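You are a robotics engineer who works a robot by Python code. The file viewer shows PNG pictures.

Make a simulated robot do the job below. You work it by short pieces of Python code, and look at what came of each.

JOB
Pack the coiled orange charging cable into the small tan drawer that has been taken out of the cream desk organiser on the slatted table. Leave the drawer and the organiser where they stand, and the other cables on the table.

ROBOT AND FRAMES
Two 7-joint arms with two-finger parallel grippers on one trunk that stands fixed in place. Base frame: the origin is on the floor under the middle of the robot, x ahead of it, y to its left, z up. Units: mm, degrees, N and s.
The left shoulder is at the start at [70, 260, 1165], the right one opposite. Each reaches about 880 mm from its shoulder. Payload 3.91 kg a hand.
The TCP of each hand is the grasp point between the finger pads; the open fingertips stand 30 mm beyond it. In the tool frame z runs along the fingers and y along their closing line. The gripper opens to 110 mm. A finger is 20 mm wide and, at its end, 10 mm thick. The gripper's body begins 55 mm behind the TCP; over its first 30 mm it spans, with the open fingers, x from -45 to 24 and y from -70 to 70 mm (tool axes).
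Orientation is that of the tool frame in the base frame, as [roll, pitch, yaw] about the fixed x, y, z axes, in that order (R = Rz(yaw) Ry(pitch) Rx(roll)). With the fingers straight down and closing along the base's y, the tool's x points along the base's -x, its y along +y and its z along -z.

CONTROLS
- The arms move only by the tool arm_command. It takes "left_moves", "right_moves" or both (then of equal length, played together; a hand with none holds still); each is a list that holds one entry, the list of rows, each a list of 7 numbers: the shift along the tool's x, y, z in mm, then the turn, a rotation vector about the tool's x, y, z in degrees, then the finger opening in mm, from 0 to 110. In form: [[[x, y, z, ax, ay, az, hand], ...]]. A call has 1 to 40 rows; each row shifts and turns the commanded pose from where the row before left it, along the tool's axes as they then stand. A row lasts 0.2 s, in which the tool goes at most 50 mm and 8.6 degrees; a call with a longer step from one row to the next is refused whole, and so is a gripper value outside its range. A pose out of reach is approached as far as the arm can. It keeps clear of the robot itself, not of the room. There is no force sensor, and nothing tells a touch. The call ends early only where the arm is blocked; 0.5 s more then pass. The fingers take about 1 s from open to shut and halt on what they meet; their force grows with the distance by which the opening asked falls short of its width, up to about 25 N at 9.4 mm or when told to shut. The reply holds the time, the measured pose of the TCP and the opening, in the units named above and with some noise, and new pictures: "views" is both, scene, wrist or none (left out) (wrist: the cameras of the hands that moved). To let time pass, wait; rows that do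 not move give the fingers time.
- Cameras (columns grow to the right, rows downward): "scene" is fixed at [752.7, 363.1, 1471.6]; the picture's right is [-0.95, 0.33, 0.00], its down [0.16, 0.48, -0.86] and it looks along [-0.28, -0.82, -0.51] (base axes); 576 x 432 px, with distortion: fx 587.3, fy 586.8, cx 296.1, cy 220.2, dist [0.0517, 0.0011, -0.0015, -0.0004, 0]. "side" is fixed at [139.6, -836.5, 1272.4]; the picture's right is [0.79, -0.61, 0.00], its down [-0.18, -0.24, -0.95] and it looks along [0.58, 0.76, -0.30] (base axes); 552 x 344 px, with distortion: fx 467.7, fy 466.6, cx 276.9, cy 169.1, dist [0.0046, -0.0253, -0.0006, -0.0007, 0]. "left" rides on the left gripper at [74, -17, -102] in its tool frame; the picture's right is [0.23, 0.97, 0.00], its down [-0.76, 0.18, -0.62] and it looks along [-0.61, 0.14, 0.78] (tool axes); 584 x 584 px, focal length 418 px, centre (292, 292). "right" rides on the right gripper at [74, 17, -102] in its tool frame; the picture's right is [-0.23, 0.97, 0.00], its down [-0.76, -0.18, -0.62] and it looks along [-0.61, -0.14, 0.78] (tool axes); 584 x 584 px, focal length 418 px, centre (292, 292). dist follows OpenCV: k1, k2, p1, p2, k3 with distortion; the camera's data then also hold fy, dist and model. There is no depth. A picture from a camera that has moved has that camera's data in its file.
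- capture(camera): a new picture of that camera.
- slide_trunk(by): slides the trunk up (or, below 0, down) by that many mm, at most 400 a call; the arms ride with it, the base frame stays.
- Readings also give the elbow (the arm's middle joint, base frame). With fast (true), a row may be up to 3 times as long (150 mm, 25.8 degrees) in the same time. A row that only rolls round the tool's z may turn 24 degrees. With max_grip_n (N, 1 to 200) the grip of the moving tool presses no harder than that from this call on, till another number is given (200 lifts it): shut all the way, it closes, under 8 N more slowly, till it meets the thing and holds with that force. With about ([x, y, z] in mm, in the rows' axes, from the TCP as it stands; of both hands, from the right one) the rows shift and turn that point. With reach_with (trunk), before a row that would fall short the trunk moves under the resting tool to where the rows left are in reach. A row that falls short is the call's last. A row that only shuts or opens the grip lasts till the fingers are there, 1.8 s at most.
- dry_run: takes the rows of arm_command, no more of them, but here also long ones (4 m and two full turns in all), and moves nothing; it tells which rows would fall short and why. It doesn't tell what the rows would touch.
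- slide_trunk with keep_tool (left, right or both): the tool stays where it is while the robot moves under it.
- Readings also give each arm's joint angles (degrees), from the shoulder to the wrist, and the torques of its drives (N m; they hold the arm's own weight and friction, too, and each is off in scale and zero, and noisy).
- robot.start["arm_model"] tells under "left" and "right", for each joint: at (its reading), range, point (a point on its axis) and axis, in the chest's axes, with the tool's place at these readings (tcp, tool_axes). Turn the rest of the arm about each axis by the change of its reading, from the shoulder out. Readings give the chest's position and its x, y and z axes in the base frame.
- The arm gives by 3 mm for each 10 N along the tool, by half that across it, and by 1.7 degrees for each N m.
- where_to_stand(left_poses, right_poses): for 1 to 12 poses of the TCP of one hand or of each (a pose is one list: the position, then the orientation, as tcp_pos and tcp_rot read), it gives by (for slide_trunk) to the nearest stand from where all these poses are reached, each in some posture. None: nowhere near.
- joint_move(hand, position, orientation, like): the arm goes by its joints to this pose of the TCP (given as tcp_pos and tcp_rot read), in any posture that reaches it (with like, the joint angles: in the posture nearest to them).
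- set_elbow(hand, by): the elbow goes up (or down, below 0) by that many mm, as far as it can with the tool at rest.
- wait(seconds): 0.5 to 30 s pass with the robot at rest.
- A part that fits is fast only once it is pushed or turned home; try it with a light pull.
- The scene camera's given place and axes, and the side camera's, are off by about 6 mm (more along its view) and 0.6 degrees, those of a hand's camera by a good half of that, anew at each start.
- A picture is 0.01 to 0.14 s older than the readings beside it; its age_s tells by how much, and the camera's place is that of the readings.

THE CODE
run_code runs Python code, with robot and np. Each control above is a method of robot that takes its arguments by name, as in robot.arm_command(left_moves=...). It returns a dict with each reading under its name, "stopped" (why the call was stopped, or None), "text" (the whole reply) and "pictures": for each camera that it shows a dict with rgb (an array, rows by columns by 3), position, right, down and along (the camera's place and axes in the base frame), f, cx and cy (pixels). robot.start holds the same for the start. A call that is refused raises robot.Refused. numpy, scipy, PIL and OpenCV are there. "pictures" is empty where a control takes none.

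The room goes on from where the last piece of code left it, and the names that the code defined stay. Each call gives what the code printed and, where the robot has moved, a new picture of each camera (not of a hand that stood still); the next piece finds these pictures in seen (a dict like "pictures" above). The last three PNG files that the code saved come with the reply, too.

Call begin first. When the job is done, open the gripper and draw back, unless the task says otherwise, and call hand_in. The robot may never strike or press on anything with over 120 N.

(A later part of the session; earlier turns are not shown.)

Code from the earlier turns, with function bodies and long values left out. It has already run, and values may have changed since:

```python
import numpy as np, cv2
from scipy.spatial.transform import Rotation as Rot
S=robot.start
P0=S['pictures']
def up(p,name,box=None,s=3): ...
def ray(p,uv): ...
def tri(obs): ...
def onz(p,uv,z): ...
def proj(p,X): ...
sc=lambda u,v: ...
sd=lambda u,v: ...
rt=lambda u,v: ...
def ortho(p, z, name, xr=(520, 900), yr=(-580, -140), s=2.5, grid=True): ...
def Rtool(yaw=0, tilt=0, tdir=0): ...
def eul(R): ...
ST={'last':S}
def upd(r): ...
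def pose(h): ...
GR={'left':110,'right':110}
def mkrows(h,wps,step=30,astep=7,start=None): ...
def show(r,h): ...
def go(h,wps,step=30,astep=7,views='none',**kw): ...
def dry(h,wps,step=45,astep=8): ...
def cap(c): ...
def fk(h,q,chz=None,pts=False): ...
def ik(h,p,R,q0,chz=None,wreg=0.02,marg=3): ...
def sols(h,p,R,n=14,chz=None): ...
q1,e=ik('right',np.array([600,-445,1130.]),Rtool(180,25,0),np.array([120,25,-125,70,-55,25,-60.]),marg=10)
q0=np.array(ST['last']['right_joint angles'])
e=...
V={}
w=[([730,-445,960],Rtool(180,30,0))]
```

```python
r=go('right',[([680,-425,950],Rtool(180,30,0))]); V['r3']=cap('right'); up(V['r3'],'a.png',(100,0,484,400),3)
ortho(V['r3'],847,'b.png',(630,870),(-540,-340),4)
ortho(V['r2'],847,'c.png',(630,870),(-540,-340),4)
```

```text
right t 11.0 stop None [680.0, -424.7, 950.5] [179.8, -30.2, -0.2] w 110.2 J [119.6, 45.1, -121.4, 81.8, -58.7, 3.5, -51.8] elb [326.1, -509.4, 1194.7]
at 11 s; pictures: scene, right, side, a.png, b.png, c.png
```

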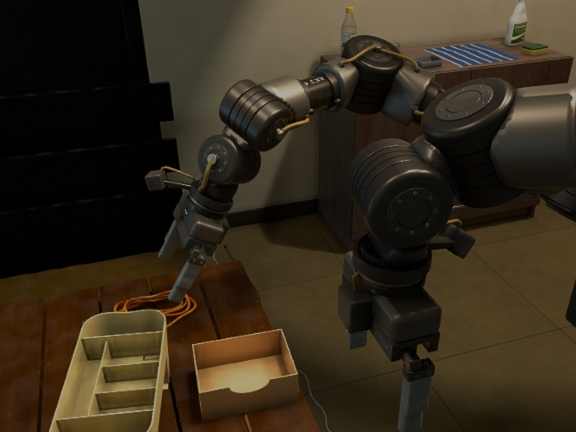

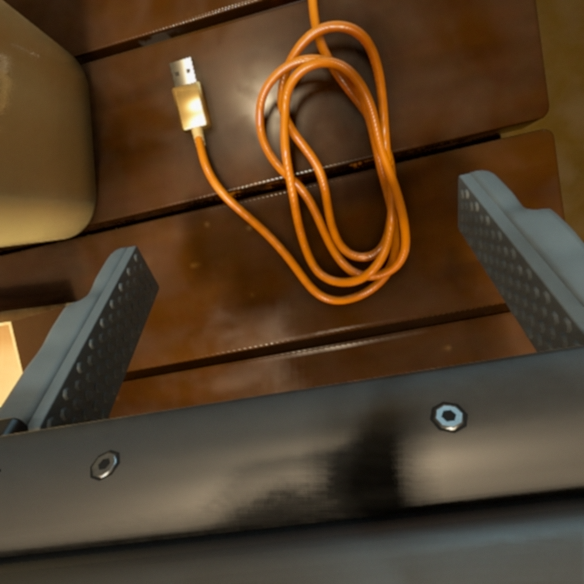

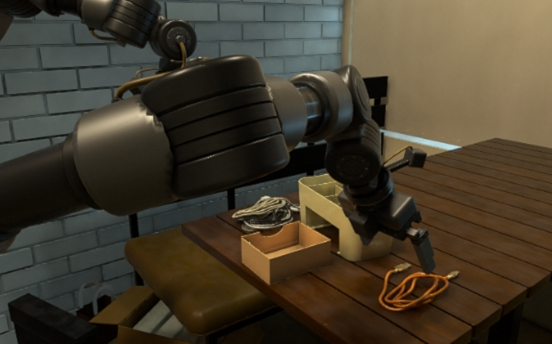

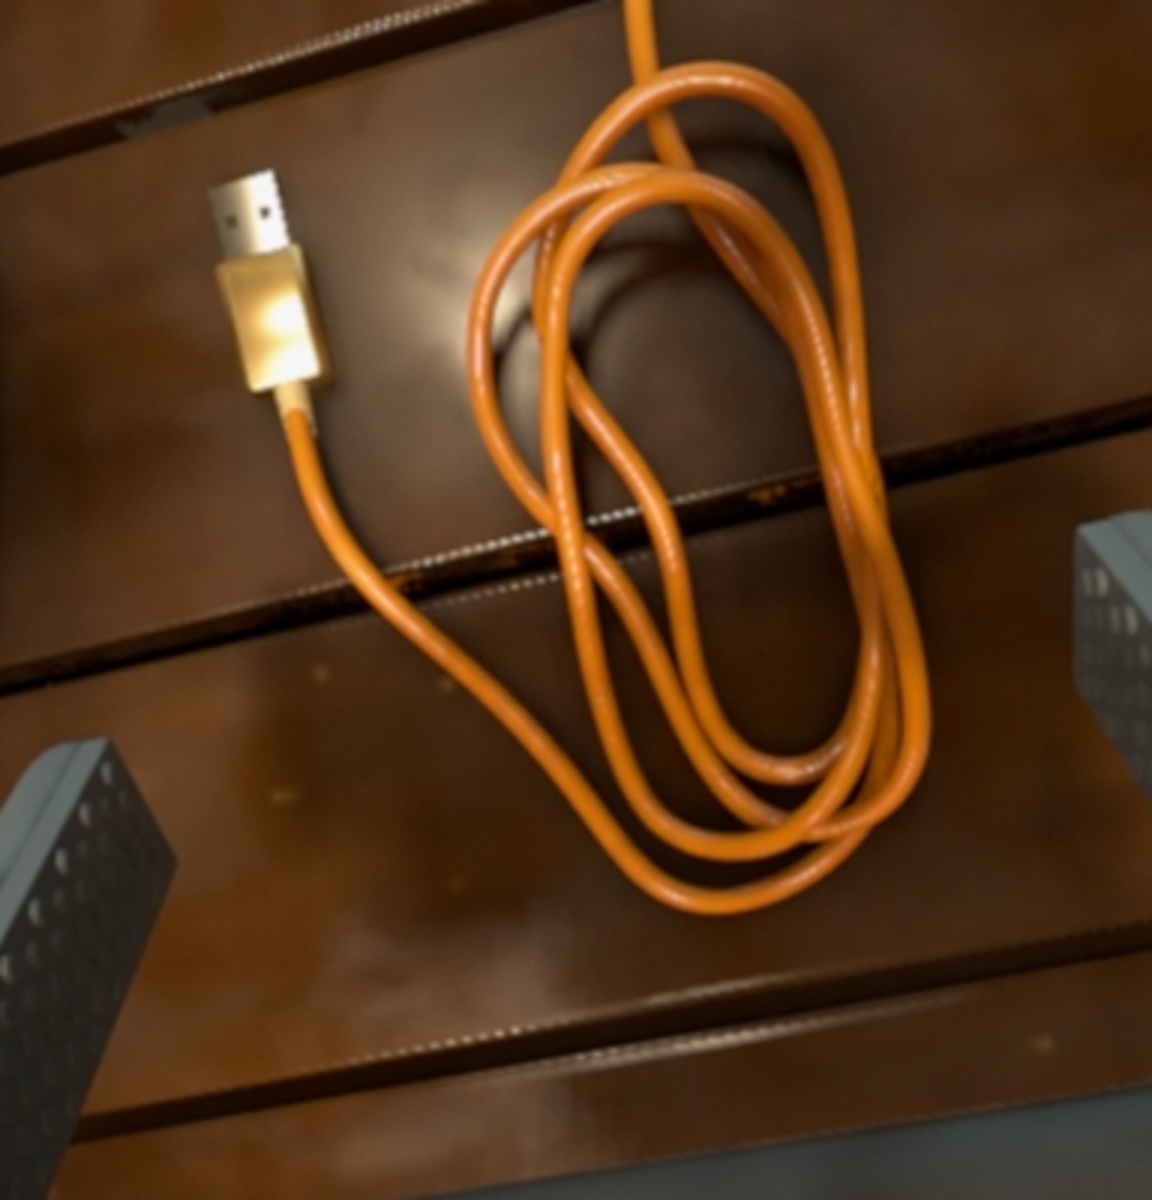

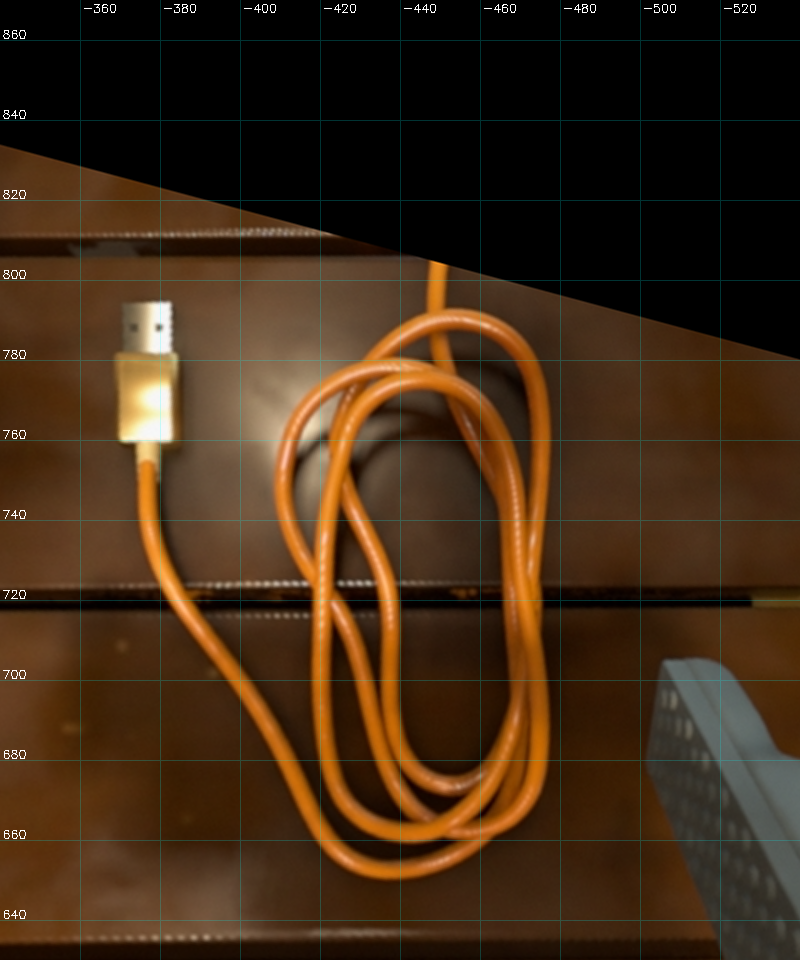

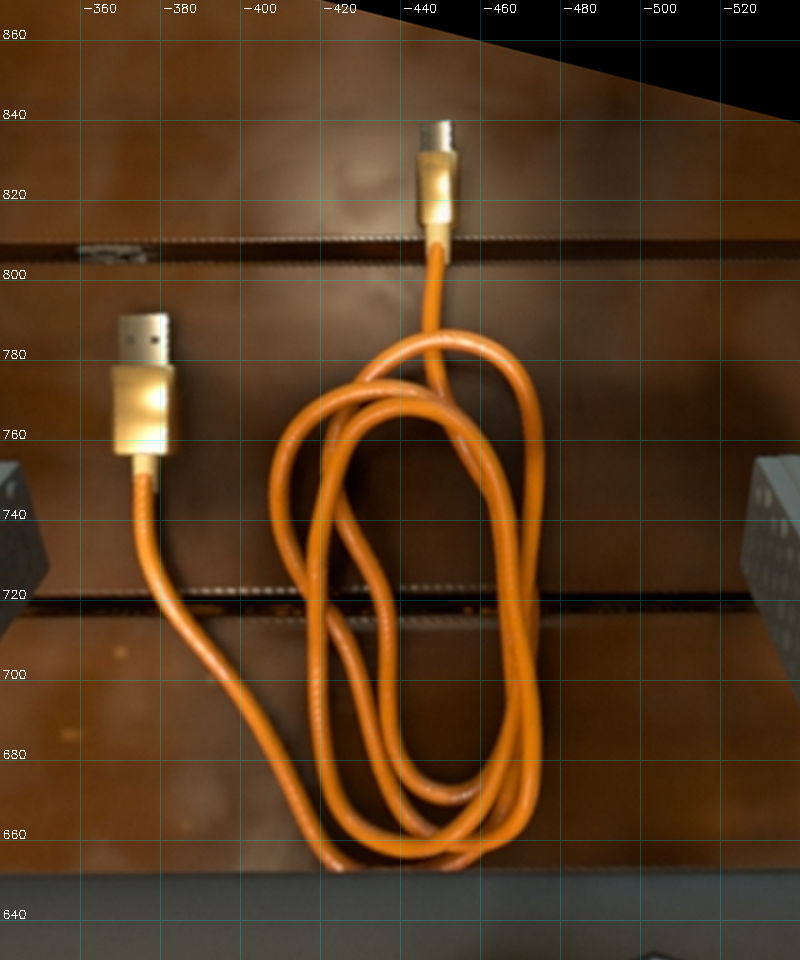

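```python
CAM={'left':dict(p=np.array([74,-17,-102.])),'right':dict(p=np.array([74,17,-102.]))}
for h in CAM:
    Rt=Rot.from_euler('xyz',S[h+'_tcp_rot'],degrees=True); c=P0[h]
    CAM[h]['R']=Rt.inv()*Rot.from_matrix(np.stack([c['right'],c['down'],c['along']],1))
    print(CAM[h]['R'].as_matrix().round(3),Rt.inv().apply(c['position']-S[h+'_tcp_pos']))
def lookat(h,cp,tg,roll,pix=(292,170)):
    cp=np.array(cp,float); d=np.array(tg,float)-cp; d/=np.linalg.norm(d)
    v=np.array([(pix[0]-292)/418,(pix[1]-292)/418,1]); v/=np.linalg.norm(v); vt=CAM[h]['R'].apply(v)
    R0=Rtool(0); a=R0.apply(vt); ax=np.cross(a,d); R=Rot.from_rotvec(ax/np.linalg.norm(ax)*np.arccos(a@d))*R0
    R=Rot.from_rotvec(d*np.radians(roll))*R
    return cp-R.apply(CAM[h]['p']),R
qL=np.array(ST['last']['left_joint angles'])
for roll in range(-180,180,30):
    p,R=lookat('left',[540,60,1130],[625,-230,880],roll)
    q,e=ik('left',p,R,qL); print(roll,p.round(0),eul(R),q.round(0),round(e,1),fk('left',q,None,True)[2][[3,5]].round(0).tolist())
```

```text
[[ 0.226 -0.761 -0.608]
 [ 0.974  0.178  0.14 ]
 [ 0.002 -0.624  0.781]] [  73.40834371  -17.47221516 -101.77203334]
[[-0.227 -0.763 -0.605]
 [ 0.974 -0.178 -0.141]
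 [ 0.    -0.621  0.784]] [  73.12448286   17.5        -100.6277795 ]
-180 [ 536.  -35. 1046.] [129.17, -34.81, 16.94] [ 126.   19. -111.  119.  -30.  -22.   11.] 0.0 [[372.0, 354.0, 1274.0], [428.0, 86.0, 1144.0]]
-150 [ 541.  -24. 1035.] [135.75, -57.39, -7.27] [ 119.   26. -113.  120.  -13.  -23.  -34.] 0.0 [[384.0, 403.0, 1222.0], [444.0, 122.0, 1108.0]]
-120 [ 553.  -15. 1028.] [179.91, -72.06, -67.26] [ 111.   32. -113.  115.   -3.   -9.  -74.] 0.0 [[388.0, 434.0, 1176.0], [483.0, 152.0, 1087.0]]
-90 [ 568.  -10. 1028.] [-128.08, -60.32, -134.96] [ 107.   32. -110.  104.   -2.   11. -105.] 0.0 [[394.0, 436.0, 1155.0], [535.0, 167.0, 1086.0]]
-60 [ 584.  -11. 1034.] [-118.78, -38.08, -161.53] [ 107.   28. -108.   92.   -8.   31. -134.] 0.0 [[405.0, 413.0, 1159.0], [584.0, 165.0, 1106.0]]
-30 [ 594.  -17. 1045.] [-121.83, -15.23, -179.52] [ 112.   21. -111.   80.  -13.   46. -161.] 0.0 [[412.0, 369.0, 1189.0], [619.0, 144.0, 1141.0]]
0 [ 597.  -27. 1057.] [-131.59, 5.65, 161.92] [ 124.    9. -135.   73.   14.   55. -169.] 0.0 [[396.0, 301.0, 1255.0], [630.0, 112.0, 1183.0]]
30 [ 592.  -38. 1068.] [-148.61, 21.71, 138.45] [ 121.   -1. -144.   52.   39.   73. -169.] 31.7 [[407.0, 236.0, 1237.0], [653.0, 69.0, 1221.0]]
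60 [ 581.  -47. 1075.] [-172.91, 28.62, 108.58] [ 111.  -12. -144.   19.   81.   94. -151.] 36.5 [[421.0, 164.0, 1171.0], [622.0, 25.0, 1254.0]]
90 [ 565.  -52. 1075.] [162.12, 23.35, 78.1] [ 166.  -20. -144.  111.   -5.    0. -169.] 209.8 [[180.0, 114.0, 1397.0], [386.0, -19.0, 1205.0]]
120 [ 550.  -51. 1069.] [143.96, 8.3, 53.69] [ 139.  -20. -142.  140.  -81.  -89. -169.] 180.9 [[317.0, 113.0, 1312.0], [346.0, 123.0, 1056.0]]
150 [ 539.  -45. 1058.] [133.27, -12.11, 34.66] [ 141.  -20. -144.  141.  -81.  -94. -169.] 193.8 [[307.0, 114.0, 1322.0], [346.0, 132.0, 1067.0]]
at 11 s; pictures: none, as the robot has not moved
```

```python
p,R=lookat('left',[540,60,1130],[625,-230,880],-120)
w=[(p,R)]
d=dry('left',w)
if 'every row' in d['text']:
    go('left',w); V['l1']=cap('left'); up(V['l1'],'a.png',(120,20,480,320),3)
```

```text
16 every row is in reach
left t 15.1 stop None [551.6, -13.0, 1027.5] [179.9, -72.3, -67.5] w 110.1 J [96.7, 34.6, -90.1, 114.7, -20.3, -9.7, -79.9] elb [397.0, 447.9, 1102.0]
at 15 s; pictures: scene, left, side, a.png
```

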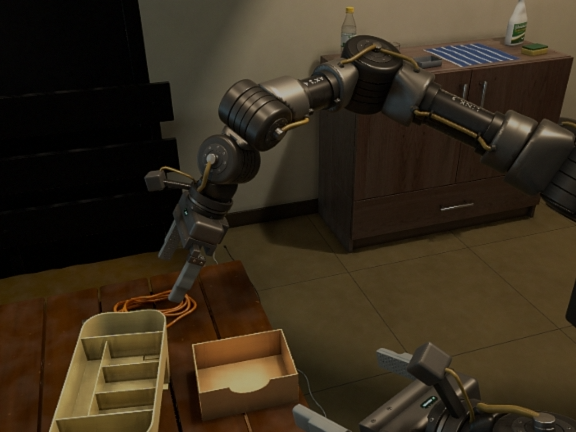

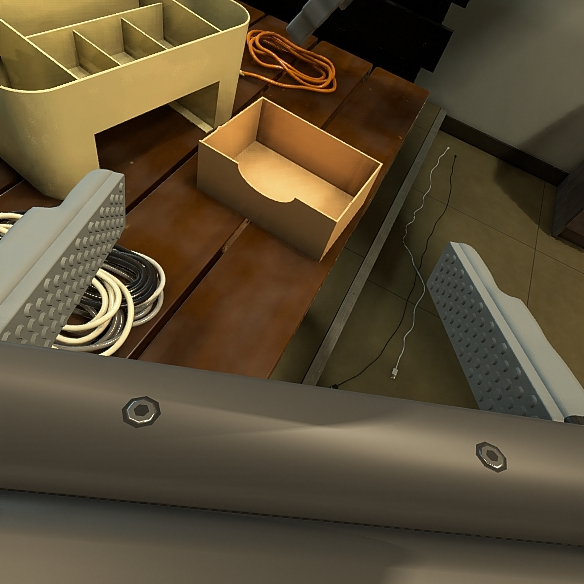

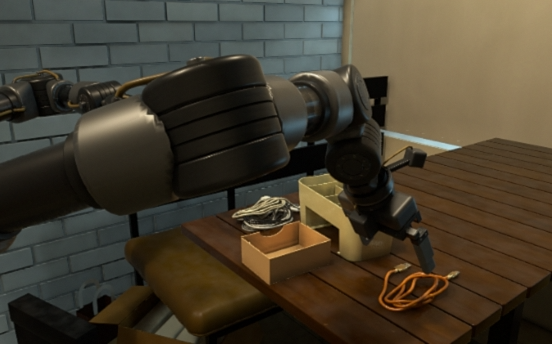

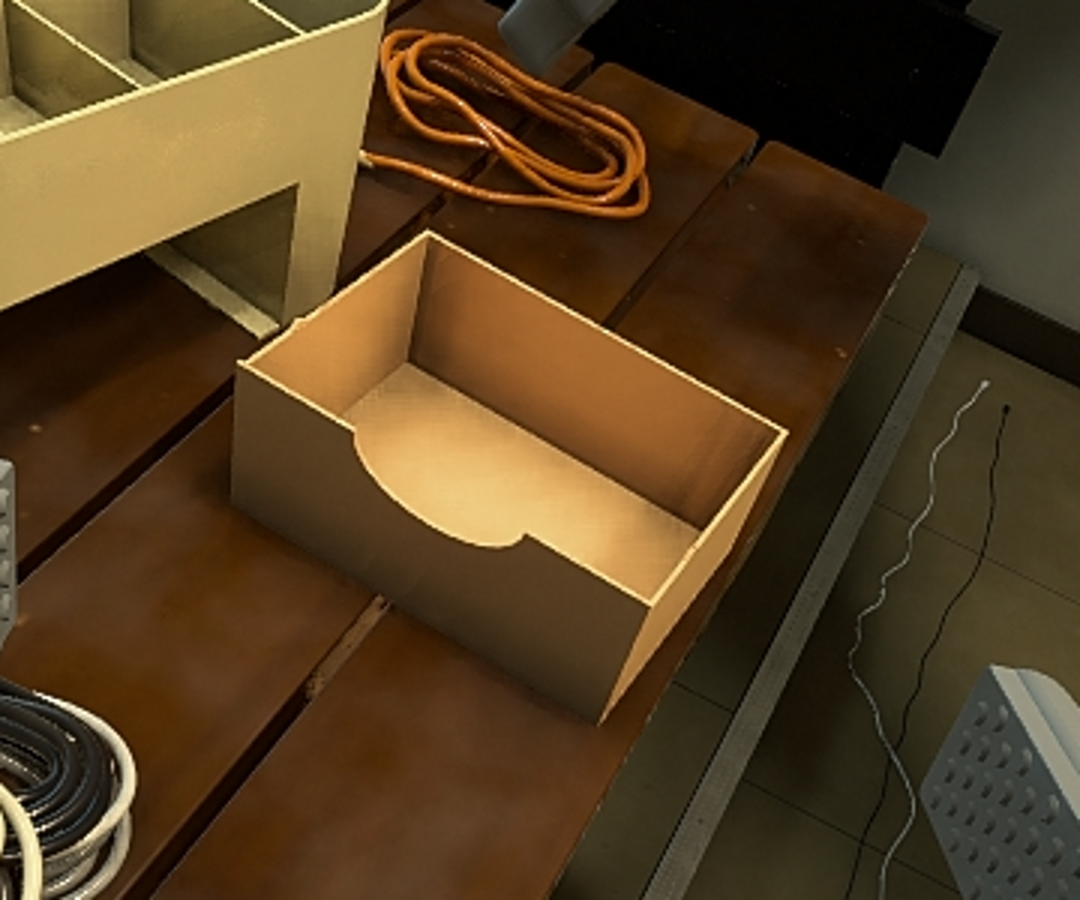

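```python
w=[([640,-400,1010],Rtool(180,25,0)),([610,-240,1000],Rtool(180,15,0))]
d=dry('right',w)
if 'every row' in d['text']:
    go('right',w); robot.wait(seconds=0.5); V['r4']=cap('right'); up(V['r4'],'a.png',(100,0,484,400),3)
    go('right',[([610,-250,955],Rtool(180,25,0))]); robot.wait(seconds=0.5); V['r5']=cap('right'); up(V['r5'],'b.png',(100,0,484,400),3)
```

```text
6 every row is in reach
right t 17.5 stop None [612.7, -240.4, 1002.0] [179.9, -15.1, -0.1] w 110.2 J [126.3, 25.6, -117.0, 89.0, -73.0, 19.4, -28.1] elb [362.5, -399.4, 1261.9]
right t 18.8 stop None [608.4, -250.9, 954.7] [-179.6, -25.1, 0.0] w 110.2 J [123.3, 31.9, -117.8, 103.0, -65.4, 1.8, -20.3] elb [359.1, -438.0, 1239.1]
at 20 s; pictures: scene, right, side, a.png, b.png
```

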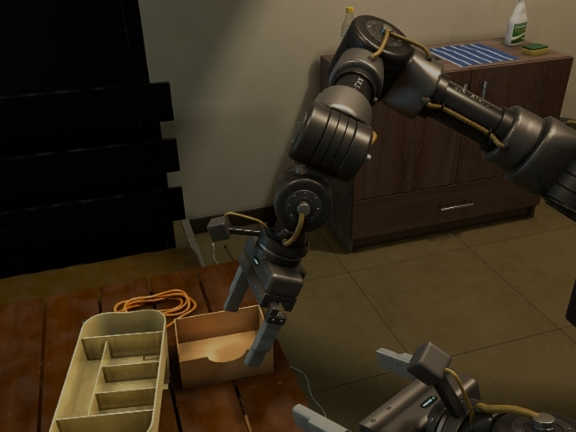

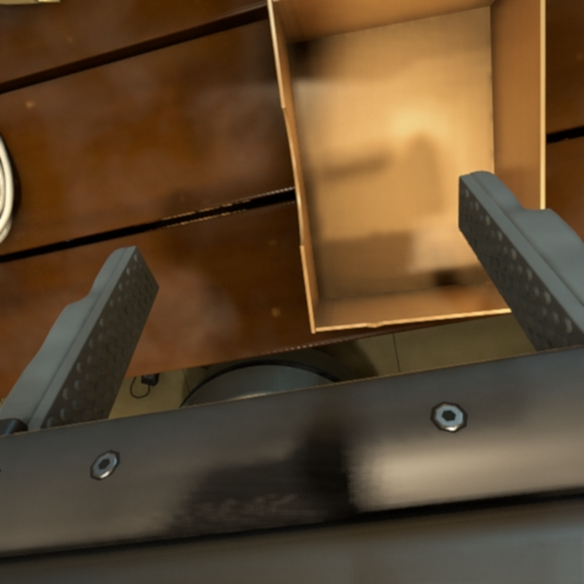

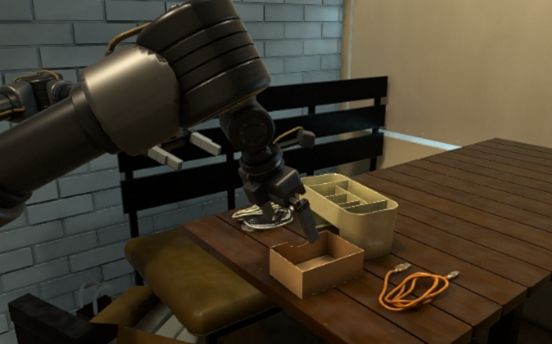

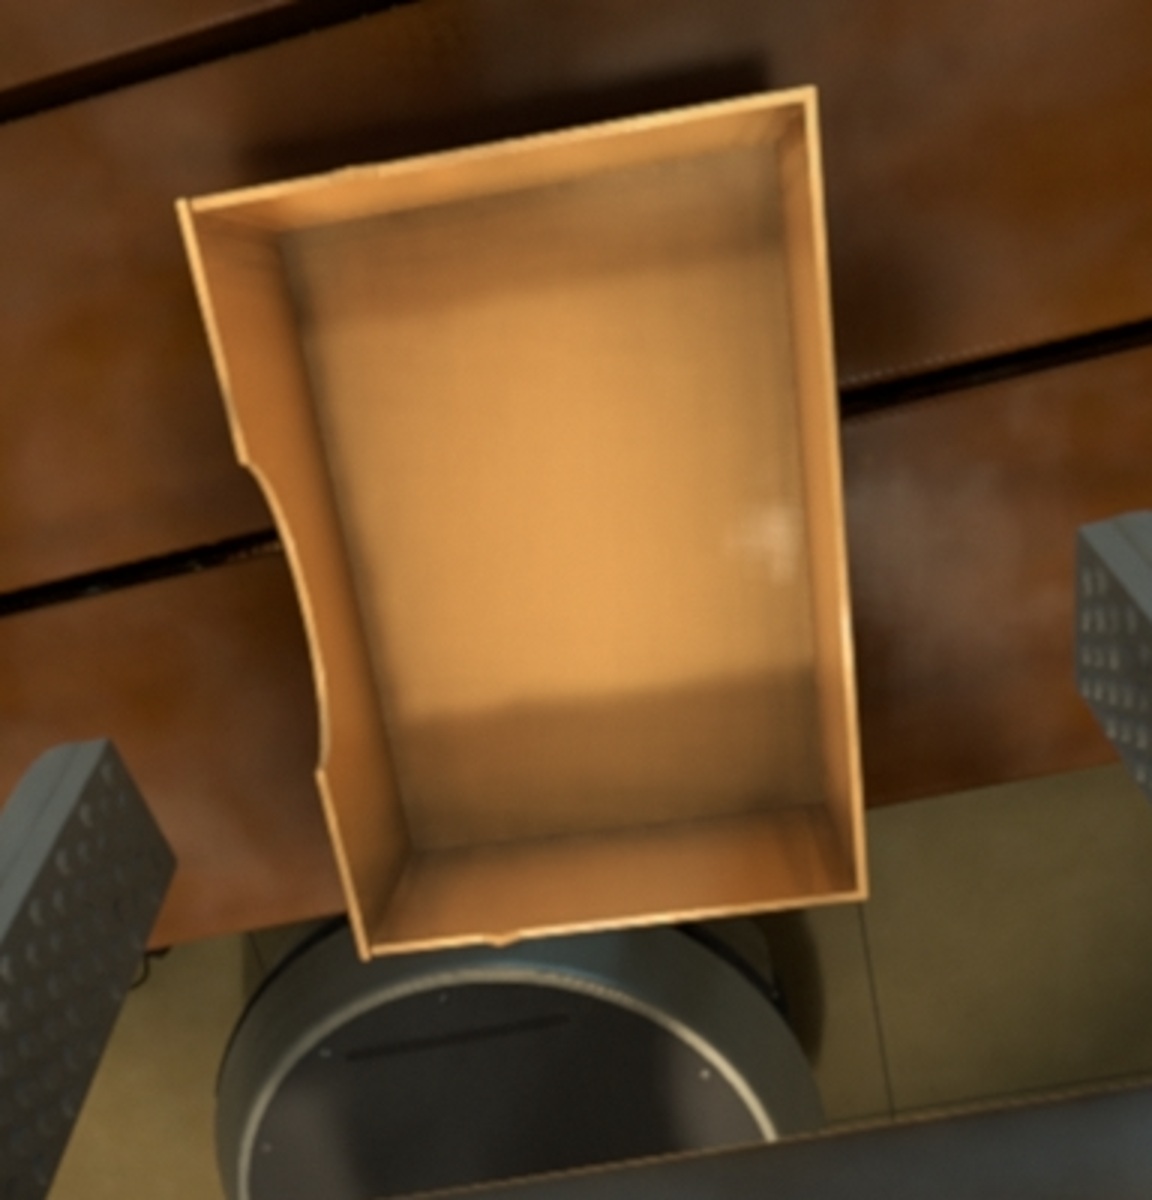

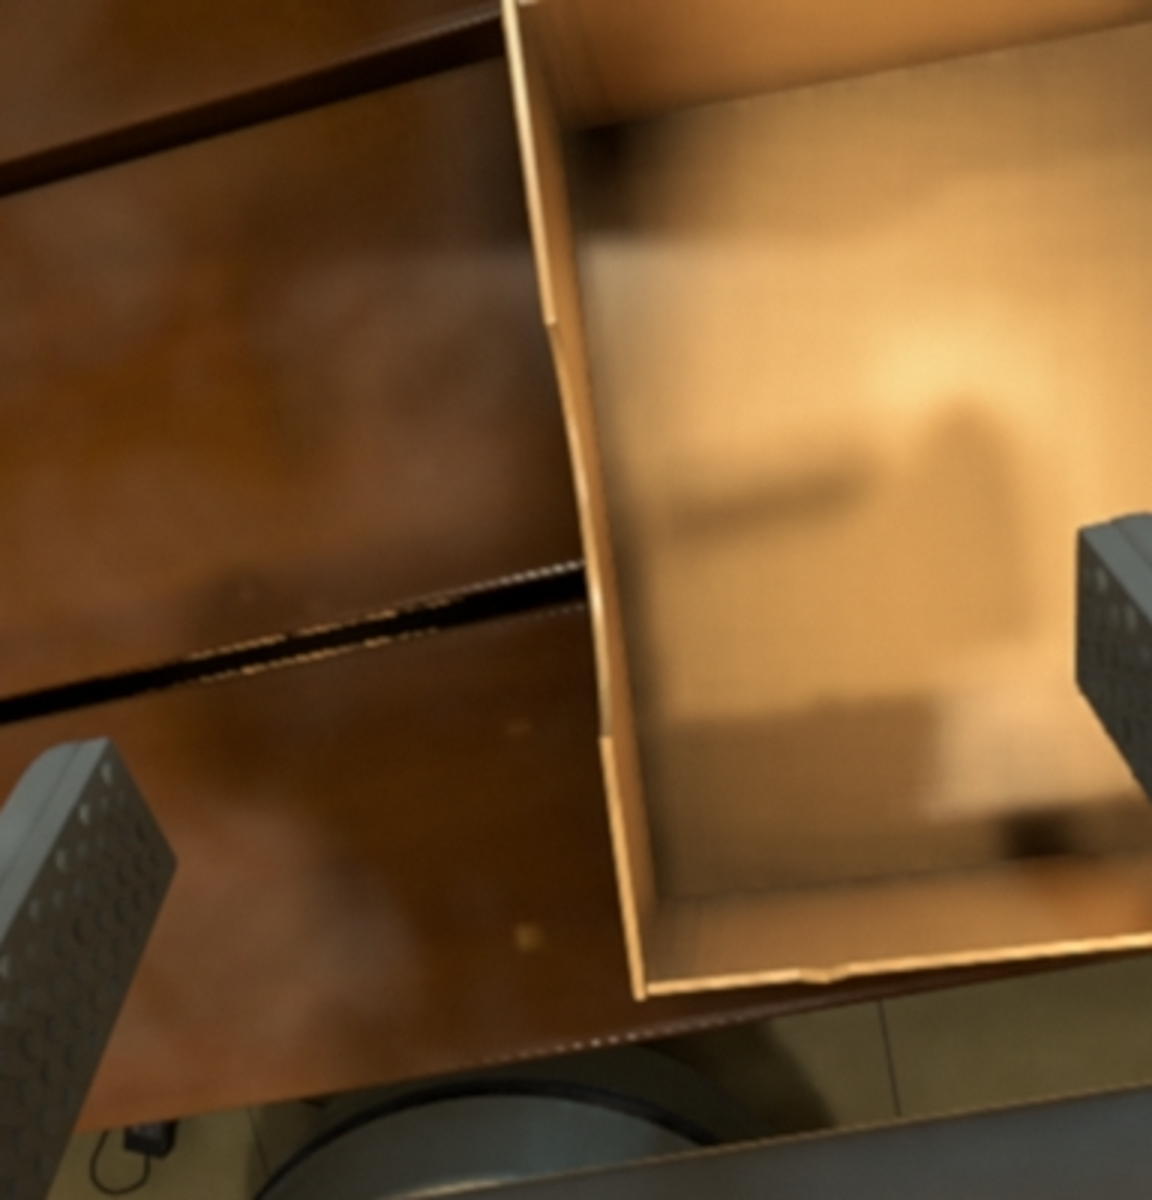

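```python
V['l2']=cap('left'); V['sc2']=cap('scene'); V['sd2']=cap('side')
up(V['l2'],'a.png',(120,0,480,300),3); up(V['sc2'],'b.png',(0,230,360,432),3); up(V['sd2'],'c.png',(170,150,500,344),3)
r4=lambda u,v:(V['r4'],(100+u/3-.33,v/3-.33)); l1=lambda u,v:(V['l1'],(120+u/3-.33,20+v/3-.33))
old=[tri([r4(862,893),l1(785,431)]),tri([r4(812,92),l1(429,234)]),tri([r4(183,205),l1(241,363)]),tri([r4(366,955),l1(650,604)])]
for o in old: print(o)
print('floor',tri([r4(775,140),l1(409,362)]), 'notch',tri([r4(243,462),l1(354,429)]),tri([r4(320,772),l1(526,536)]))
p,R=pose('right')
for sx in (-10,10):
    for sy in (-60,60): print('tip',(p+R.apply([sx,sy,30])).round(1))
print(ST['last']['right_joint torques'])
```

```text
(array([ 554.7, -275. ,  897.8]), [np.float64(2.7), np.float64(2.7)])
(array([ 686. , -286.4,  893.8]), [np.float64(1.8), np.float64(1.8)])
(array([ 692.7, -187.9,  898.3]), [np.float64(1.3), np.float64(1.3)])
(array([ 561.4, -178.4,  900.3]), [np.float64(2.5), np.float64(2.5)])
floor (array([ 685., -285.,  846.]), [np.float64(1.4), np.float64(1.4)]) notch (array([ 654.4, -184.7,  899.5]), [np.float64(1.9), np.float64(1.9)]) (array([ 599. , -180.4,  898.8]), [np.float64(2.3), np.float64(2.3)])
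tip [ 611.9 -190.7  923.7]
tip [ 612.2 -310.7  922.9]
tip [ 630.  -190.7  932.2]
tip [ 630.4 -310.7  931.4]
[20.23, -2.75, 8.03, -4.14, 0.44, -0.5, -0.09]
at 20 s; pictures: a.png, b.png, c.png
```

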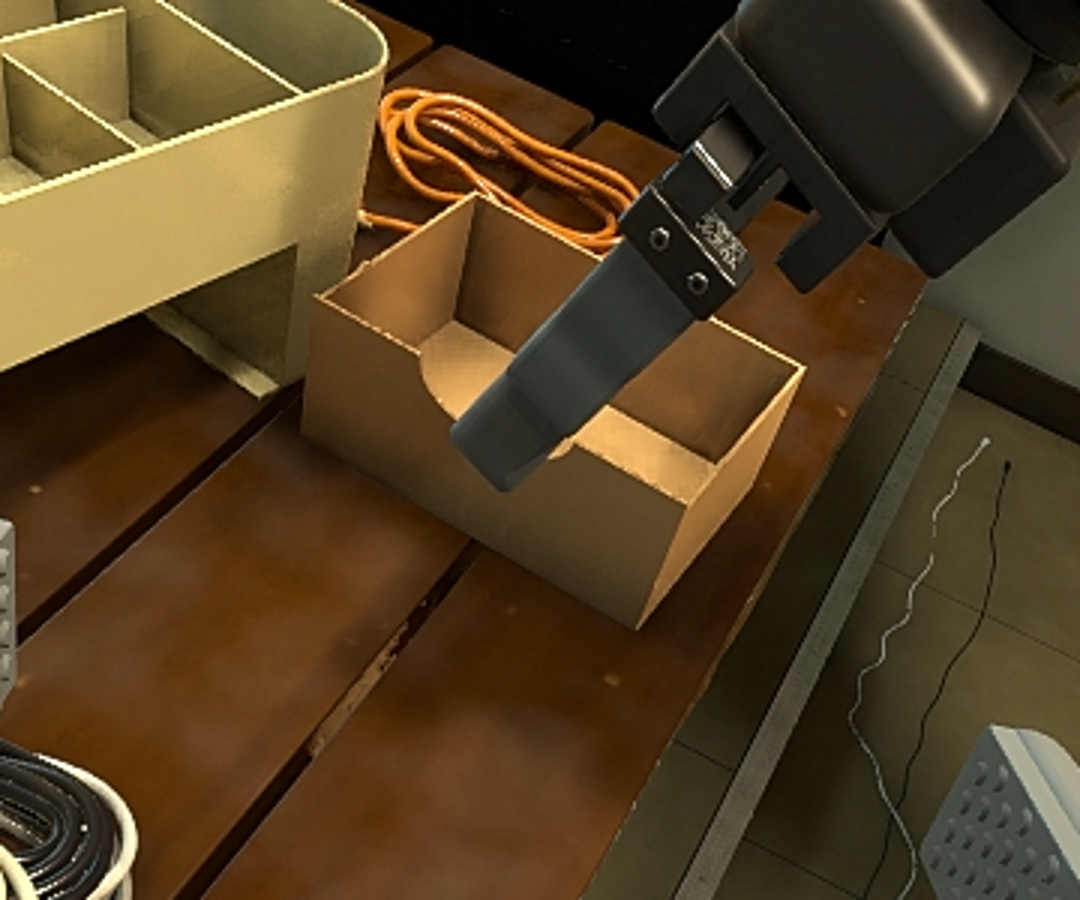

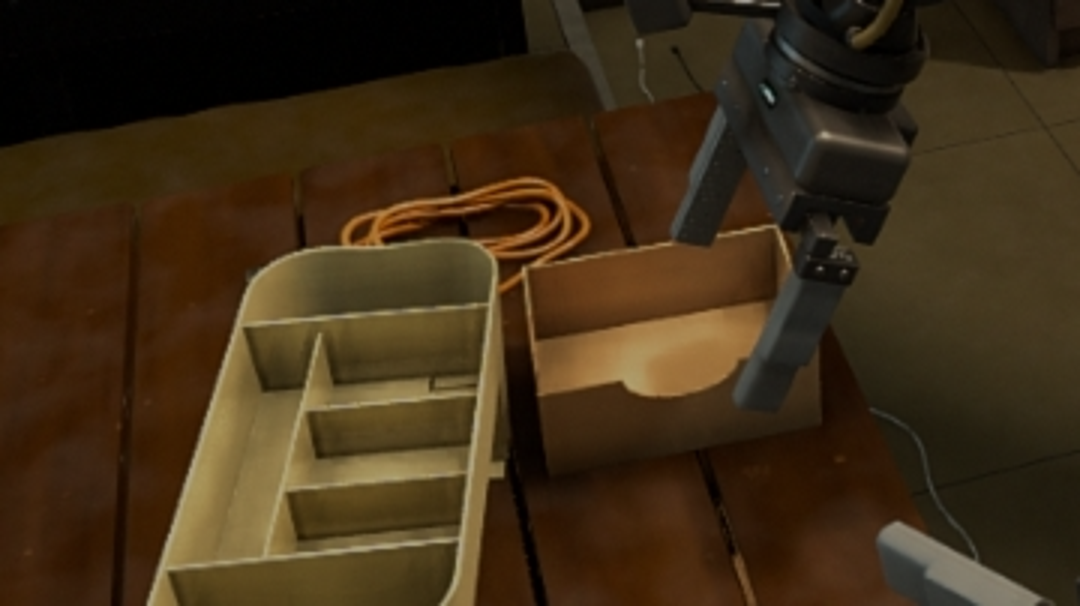

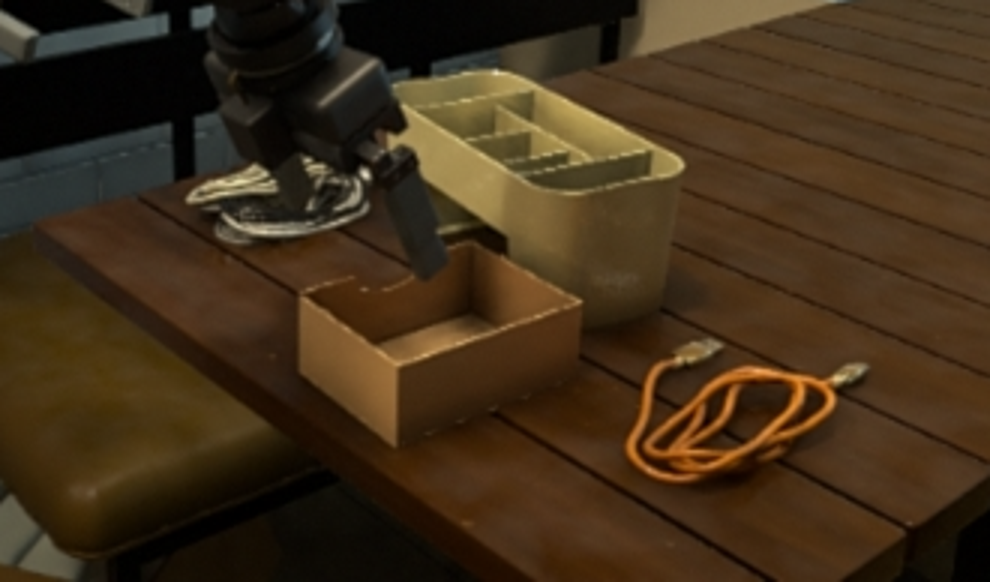

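```python
sc2=lambda u,v:(V['sc2'],(u/3,230+v/3)); sd2=lambda u,v:(V['sd2'],(170+u/3,150+v/3)); l2=lambda u,v:(V['l2'],(120+u/3-.33,v/3-.33))
print(tri([sc2(775,227),sd2(398,365),l2(804,370)]),tri([sc2(524,268),sd2(581,302),l2(476,194)]),tri([sc2(538,397),sd2(472,241),l2(316,297)]),tri([sd2(299,294),l2(686,505)]))
print('finger tip seen',tri([sc2(758,408),l2(480,465)]))
go('right',[([610,-250,1005],Rtool(180,20,0)),([620,-300,1005],Rtool(180,15,0))]); robot.wait(seconds=2); V['r6']=cap('right'); V['l3']=cap('left')
up(V['r6'],'a.png',(100,0,484,400),3); up(V['l3'],'b.png',(120,0,480,300),3)
```

```text
(array([ 573.5, -339.8,  894.7]), [np.float64(1.6), np.float64(1.5), np.float64(1.3)]) (array([ 703.2, -349.7,  894.4]), [np.float64(2.4), np.float64(2.3), np.float64(0.3)]) (array([ 710.1, -253.5,  896.7]), [np.float64(1.1), np.float64(0.7), np.float64(0.4)]) (array([ 579.9, -245.8,  897. ]), [np.float64(0.4), np.float64(0.4)])
finger tip seen (array([ 623.5, -184.4,  925.4]), [np.float64(0.3), np.float64(0.3)])
right t 20.8 stop None [620.3, -299.6, 1005.3] [179.9, -14.5, 0.3] w 110.2 J [127.3, 30.5, -120.0, 85.8, -73.4, 20.6, -37.1] elb [350.4, -430.9, 1260.2]
at 23 s; pictures: scene, right, side, a.png, b.png
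```

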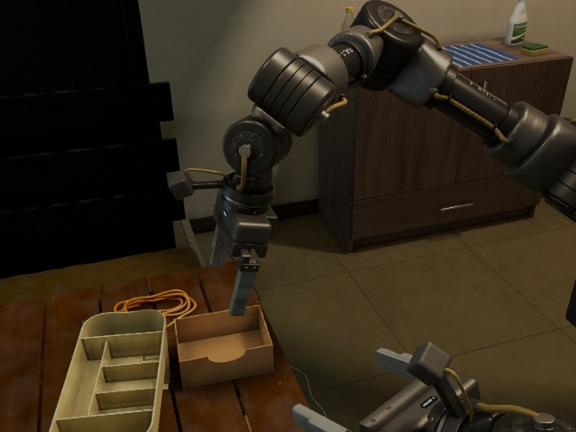

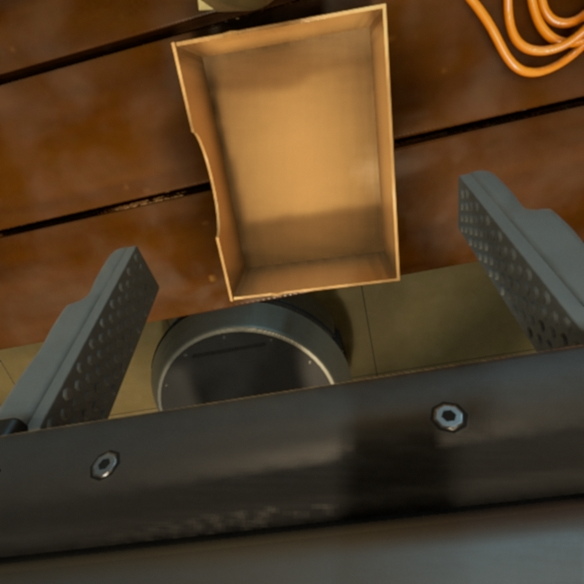

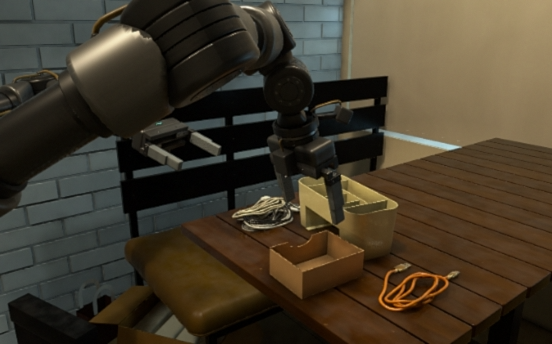

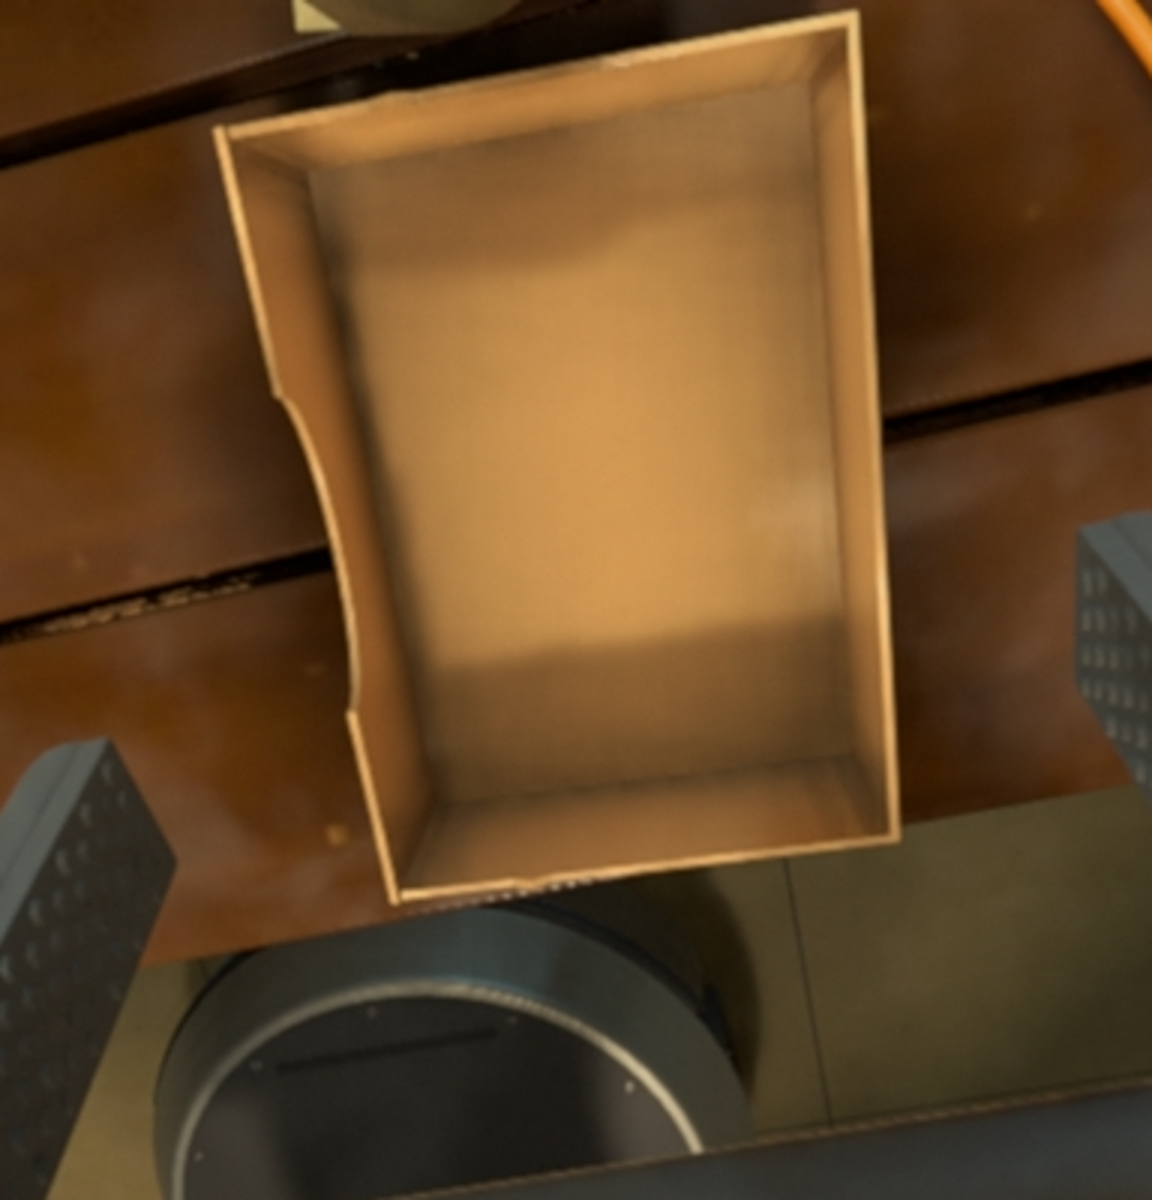

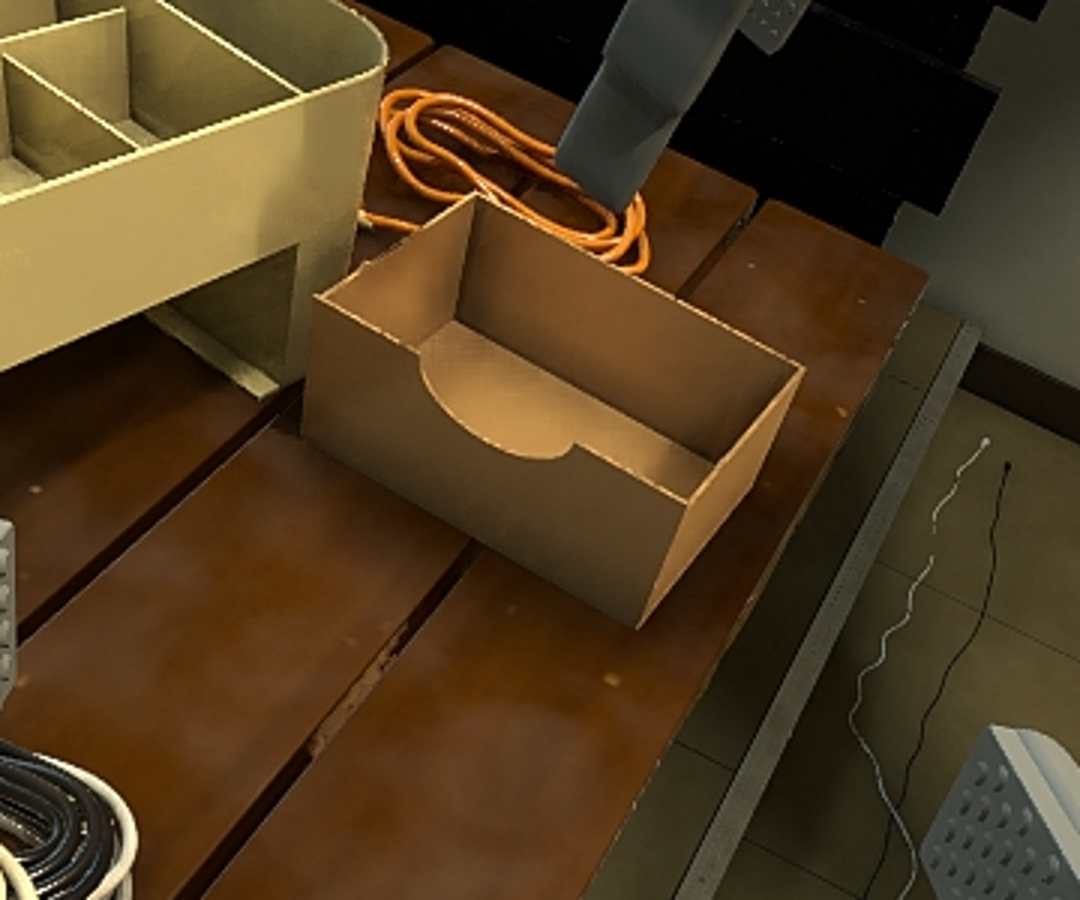

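```python
r6=lambda u,v:(V['r6'],(100+u/3-.33,v/3-.33))
DR=np.array([onz(*r6(*uv),896) for uv in [(895,836),(853,16),(221,133),(396,897)]]);print(DR,DR.mean(0))
def meas(h,n=4):
    ps=[];Rs=[];T=[]
    for i in range(n):
        r=upd(robot.wait(seconds=0.5)); ps.append(r[h+'_tcp_pos']);Rs.append(Rot.from_euler('xyz',r[h+'_tcp_rot'],degrees=True).as_quat());T.append(r[h+'_joint torques'])
    p=np.mean(ps,0);R=Rot.from_quat(Rs).mean()
    ST['last'][h+'_tcp_pos']=p.tolist();ST['last'][h+'_tcp_rot']=R.as_euler('xyz',degrees=True).tolist()
    print('meas',p.round(1),'sd',np.std(ps,0).round(1),eul(R),'T',np.mean(T,0).round(2),'w',r[h+'_width']); return p,R
def rel(h,d,g=None,step=10,**kw):
    p,R=pose(h); return go(h,[(p+np.array(d),R,g)],step=step,**kw)
Rg=Rtool(180,25,0)
w=[([660,-436,1000],Rg),([692,-436,940],Rg),([692,-436,905],Rg,104)]
d=dry('right',w+[([692,-436,874],Rg)])
if 'every row' in d['text']:
    go('right',w,step=25); meas('right'); V['r7']=cap('right'); V['l4']=cap('left'); up(V['l4'],'b.png',(200,0,400,130),5)
    ortho(V['r7'],847,'a.png',(630,870),(-540,-340),4)
```

```text
[[ 566.5 -342.9  896. ]
 [ 699.8 -352.3  896. ]
 [ 706.8 -253.6  896. ]
 [ 572.6 -244.3  896. ]] [ 636.425 -298.275  896.   ]
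8 every row is in reach
right t 25.5 stop None [690.3, -434.6, 904.0] [179.9, -25.1, -0.1] w 103.8 J [114.1, 42.0, -123.1, 73.6, -57.2, 8.2, -55.7] elb [351.0, -496.0, 1171.0]
meas [ 690.3 -434.8  904. ] sd [0. 0. 0.] [179.9, -25.1, -0.1] T [21.48 -5.26  7.78 -3.51  0.83 -0.41 -0.03] w 103.8
at 28 s; pictures: scene, right, side, b.png, a.png
```

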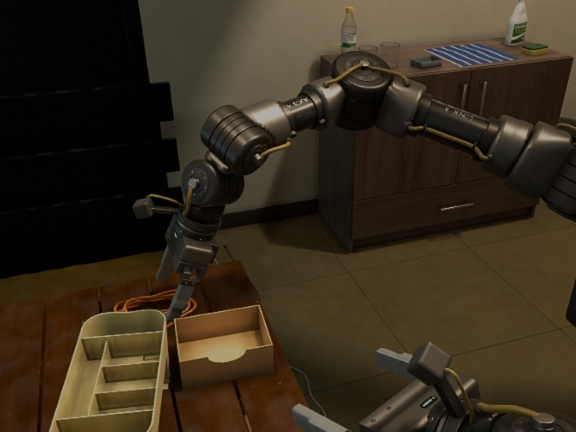

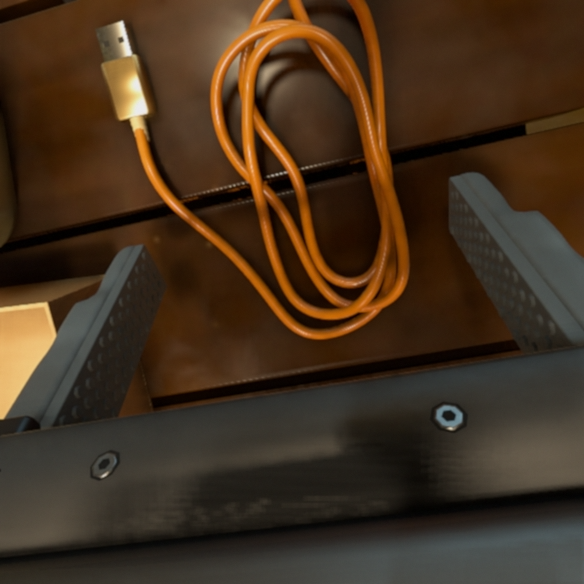

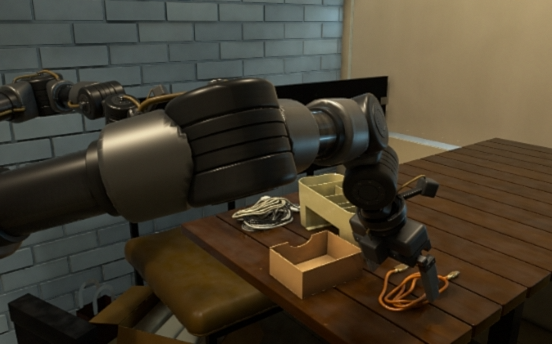

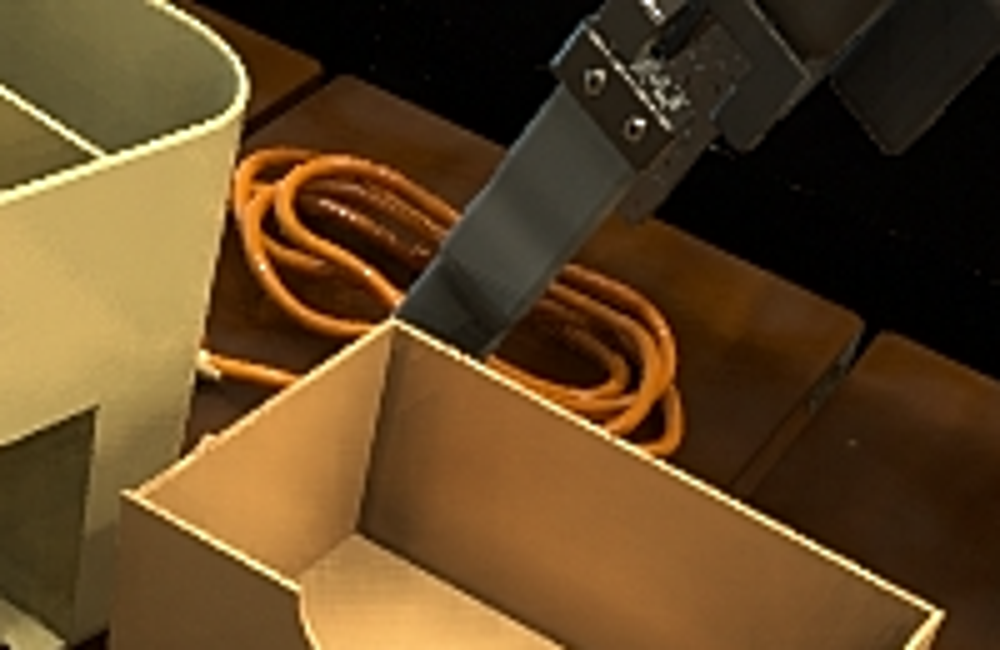

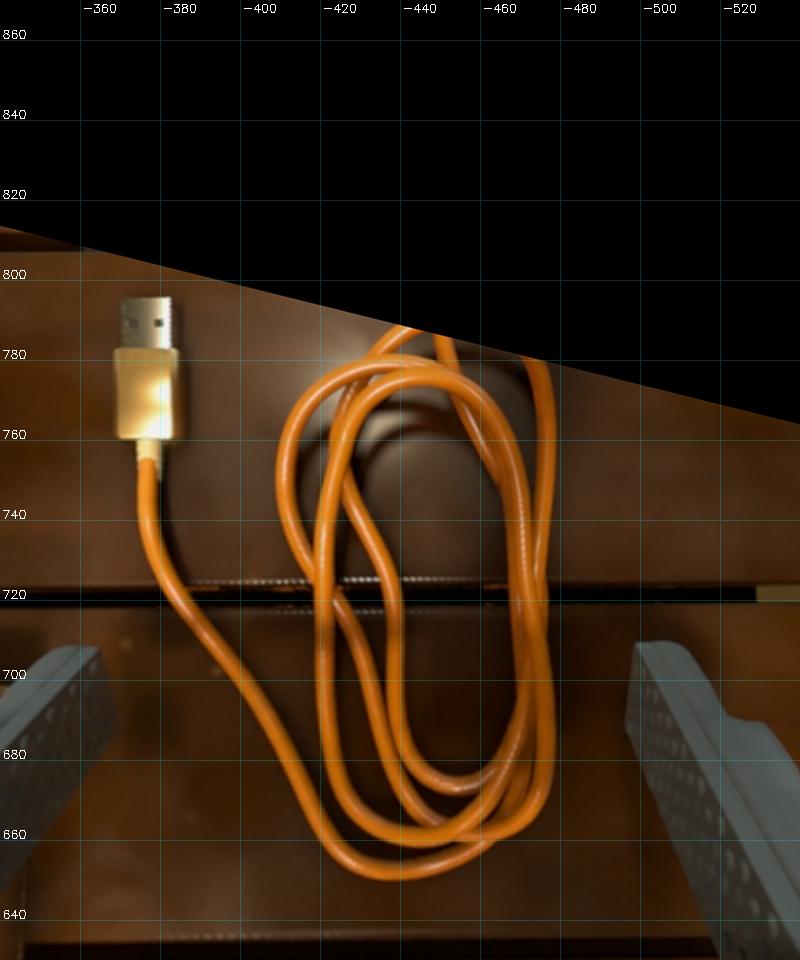

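```python
def step(h,d,g=None,n=1,**kw):
    p,R=pose(h); g=GR[h] if g is None else g
    g0=GR[h]
    rows=[[float(x) for x in R.inv().apply(np.array(d,float)/n)]+[0,0,0,float(g0+(g-g0)*(i+1)/n)] for i in range(n)]
    r=upd(robot.arm_command(**{h+'_moves':[rows]},views='none',**kw)); GR[h]=g
    print(r['stopped'],r[h+'_tcp_pos'],r[h+'_tcp_rot'],'w',r[h+'_width'],'T',r[h+'_joint torques']); return r
step('right',[0,1.5,-16],n=3)
for i in range(5):
    step('right',[0,0,-1.5])
V['r8']=cap('right'); up(V['r8'],'a.png',(80,50,540,400),2); up(cap('side'),'b.png',(340,230,480,344),6)
```

```text
None [691.3, -434.7, 888.9] [179.8, -25.1, 0.0] w 103.8 T [21.23, -4.3, 7.74, -3.39, 0.93, -0.38, -0.1]
None [691.8, -433.8, 886.6] [179.9, -25.1, 0.0] w 103.8 T [21.3, -4.22, 7.82, -3.4, 0.92, -0.52, 0.01]
None [692.1, -434.6, 884.1] [179.9, -25.1, 0.0] w 103.8 T [21.46, -4.92, 7.75, -3.2, 0.9, -0.51, -0.02]
None [691.5, -435.1, 883.9] [179.9, -25.1, 0.0] w 103.8 T [21.54, -5.18, 8.1, -3.55, 0.9, -0.49, -0.08]
None [690.6, -433.3, 882.4] [179.9, -25.1, -0.1] w 103.8 T [21.31, -4.37, 8.17, -3.3, 0.91, -0.45, -0.03]
None [690.6, -434.1, 881.7] [-180.0, -25.1, -0.1] w 103.7 T [20.2, -4.45, 7.83, -2.92, 0.93, -0.48, -0.06]
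at 31 s; pictures: scene, right, side, a.png, b.png
```

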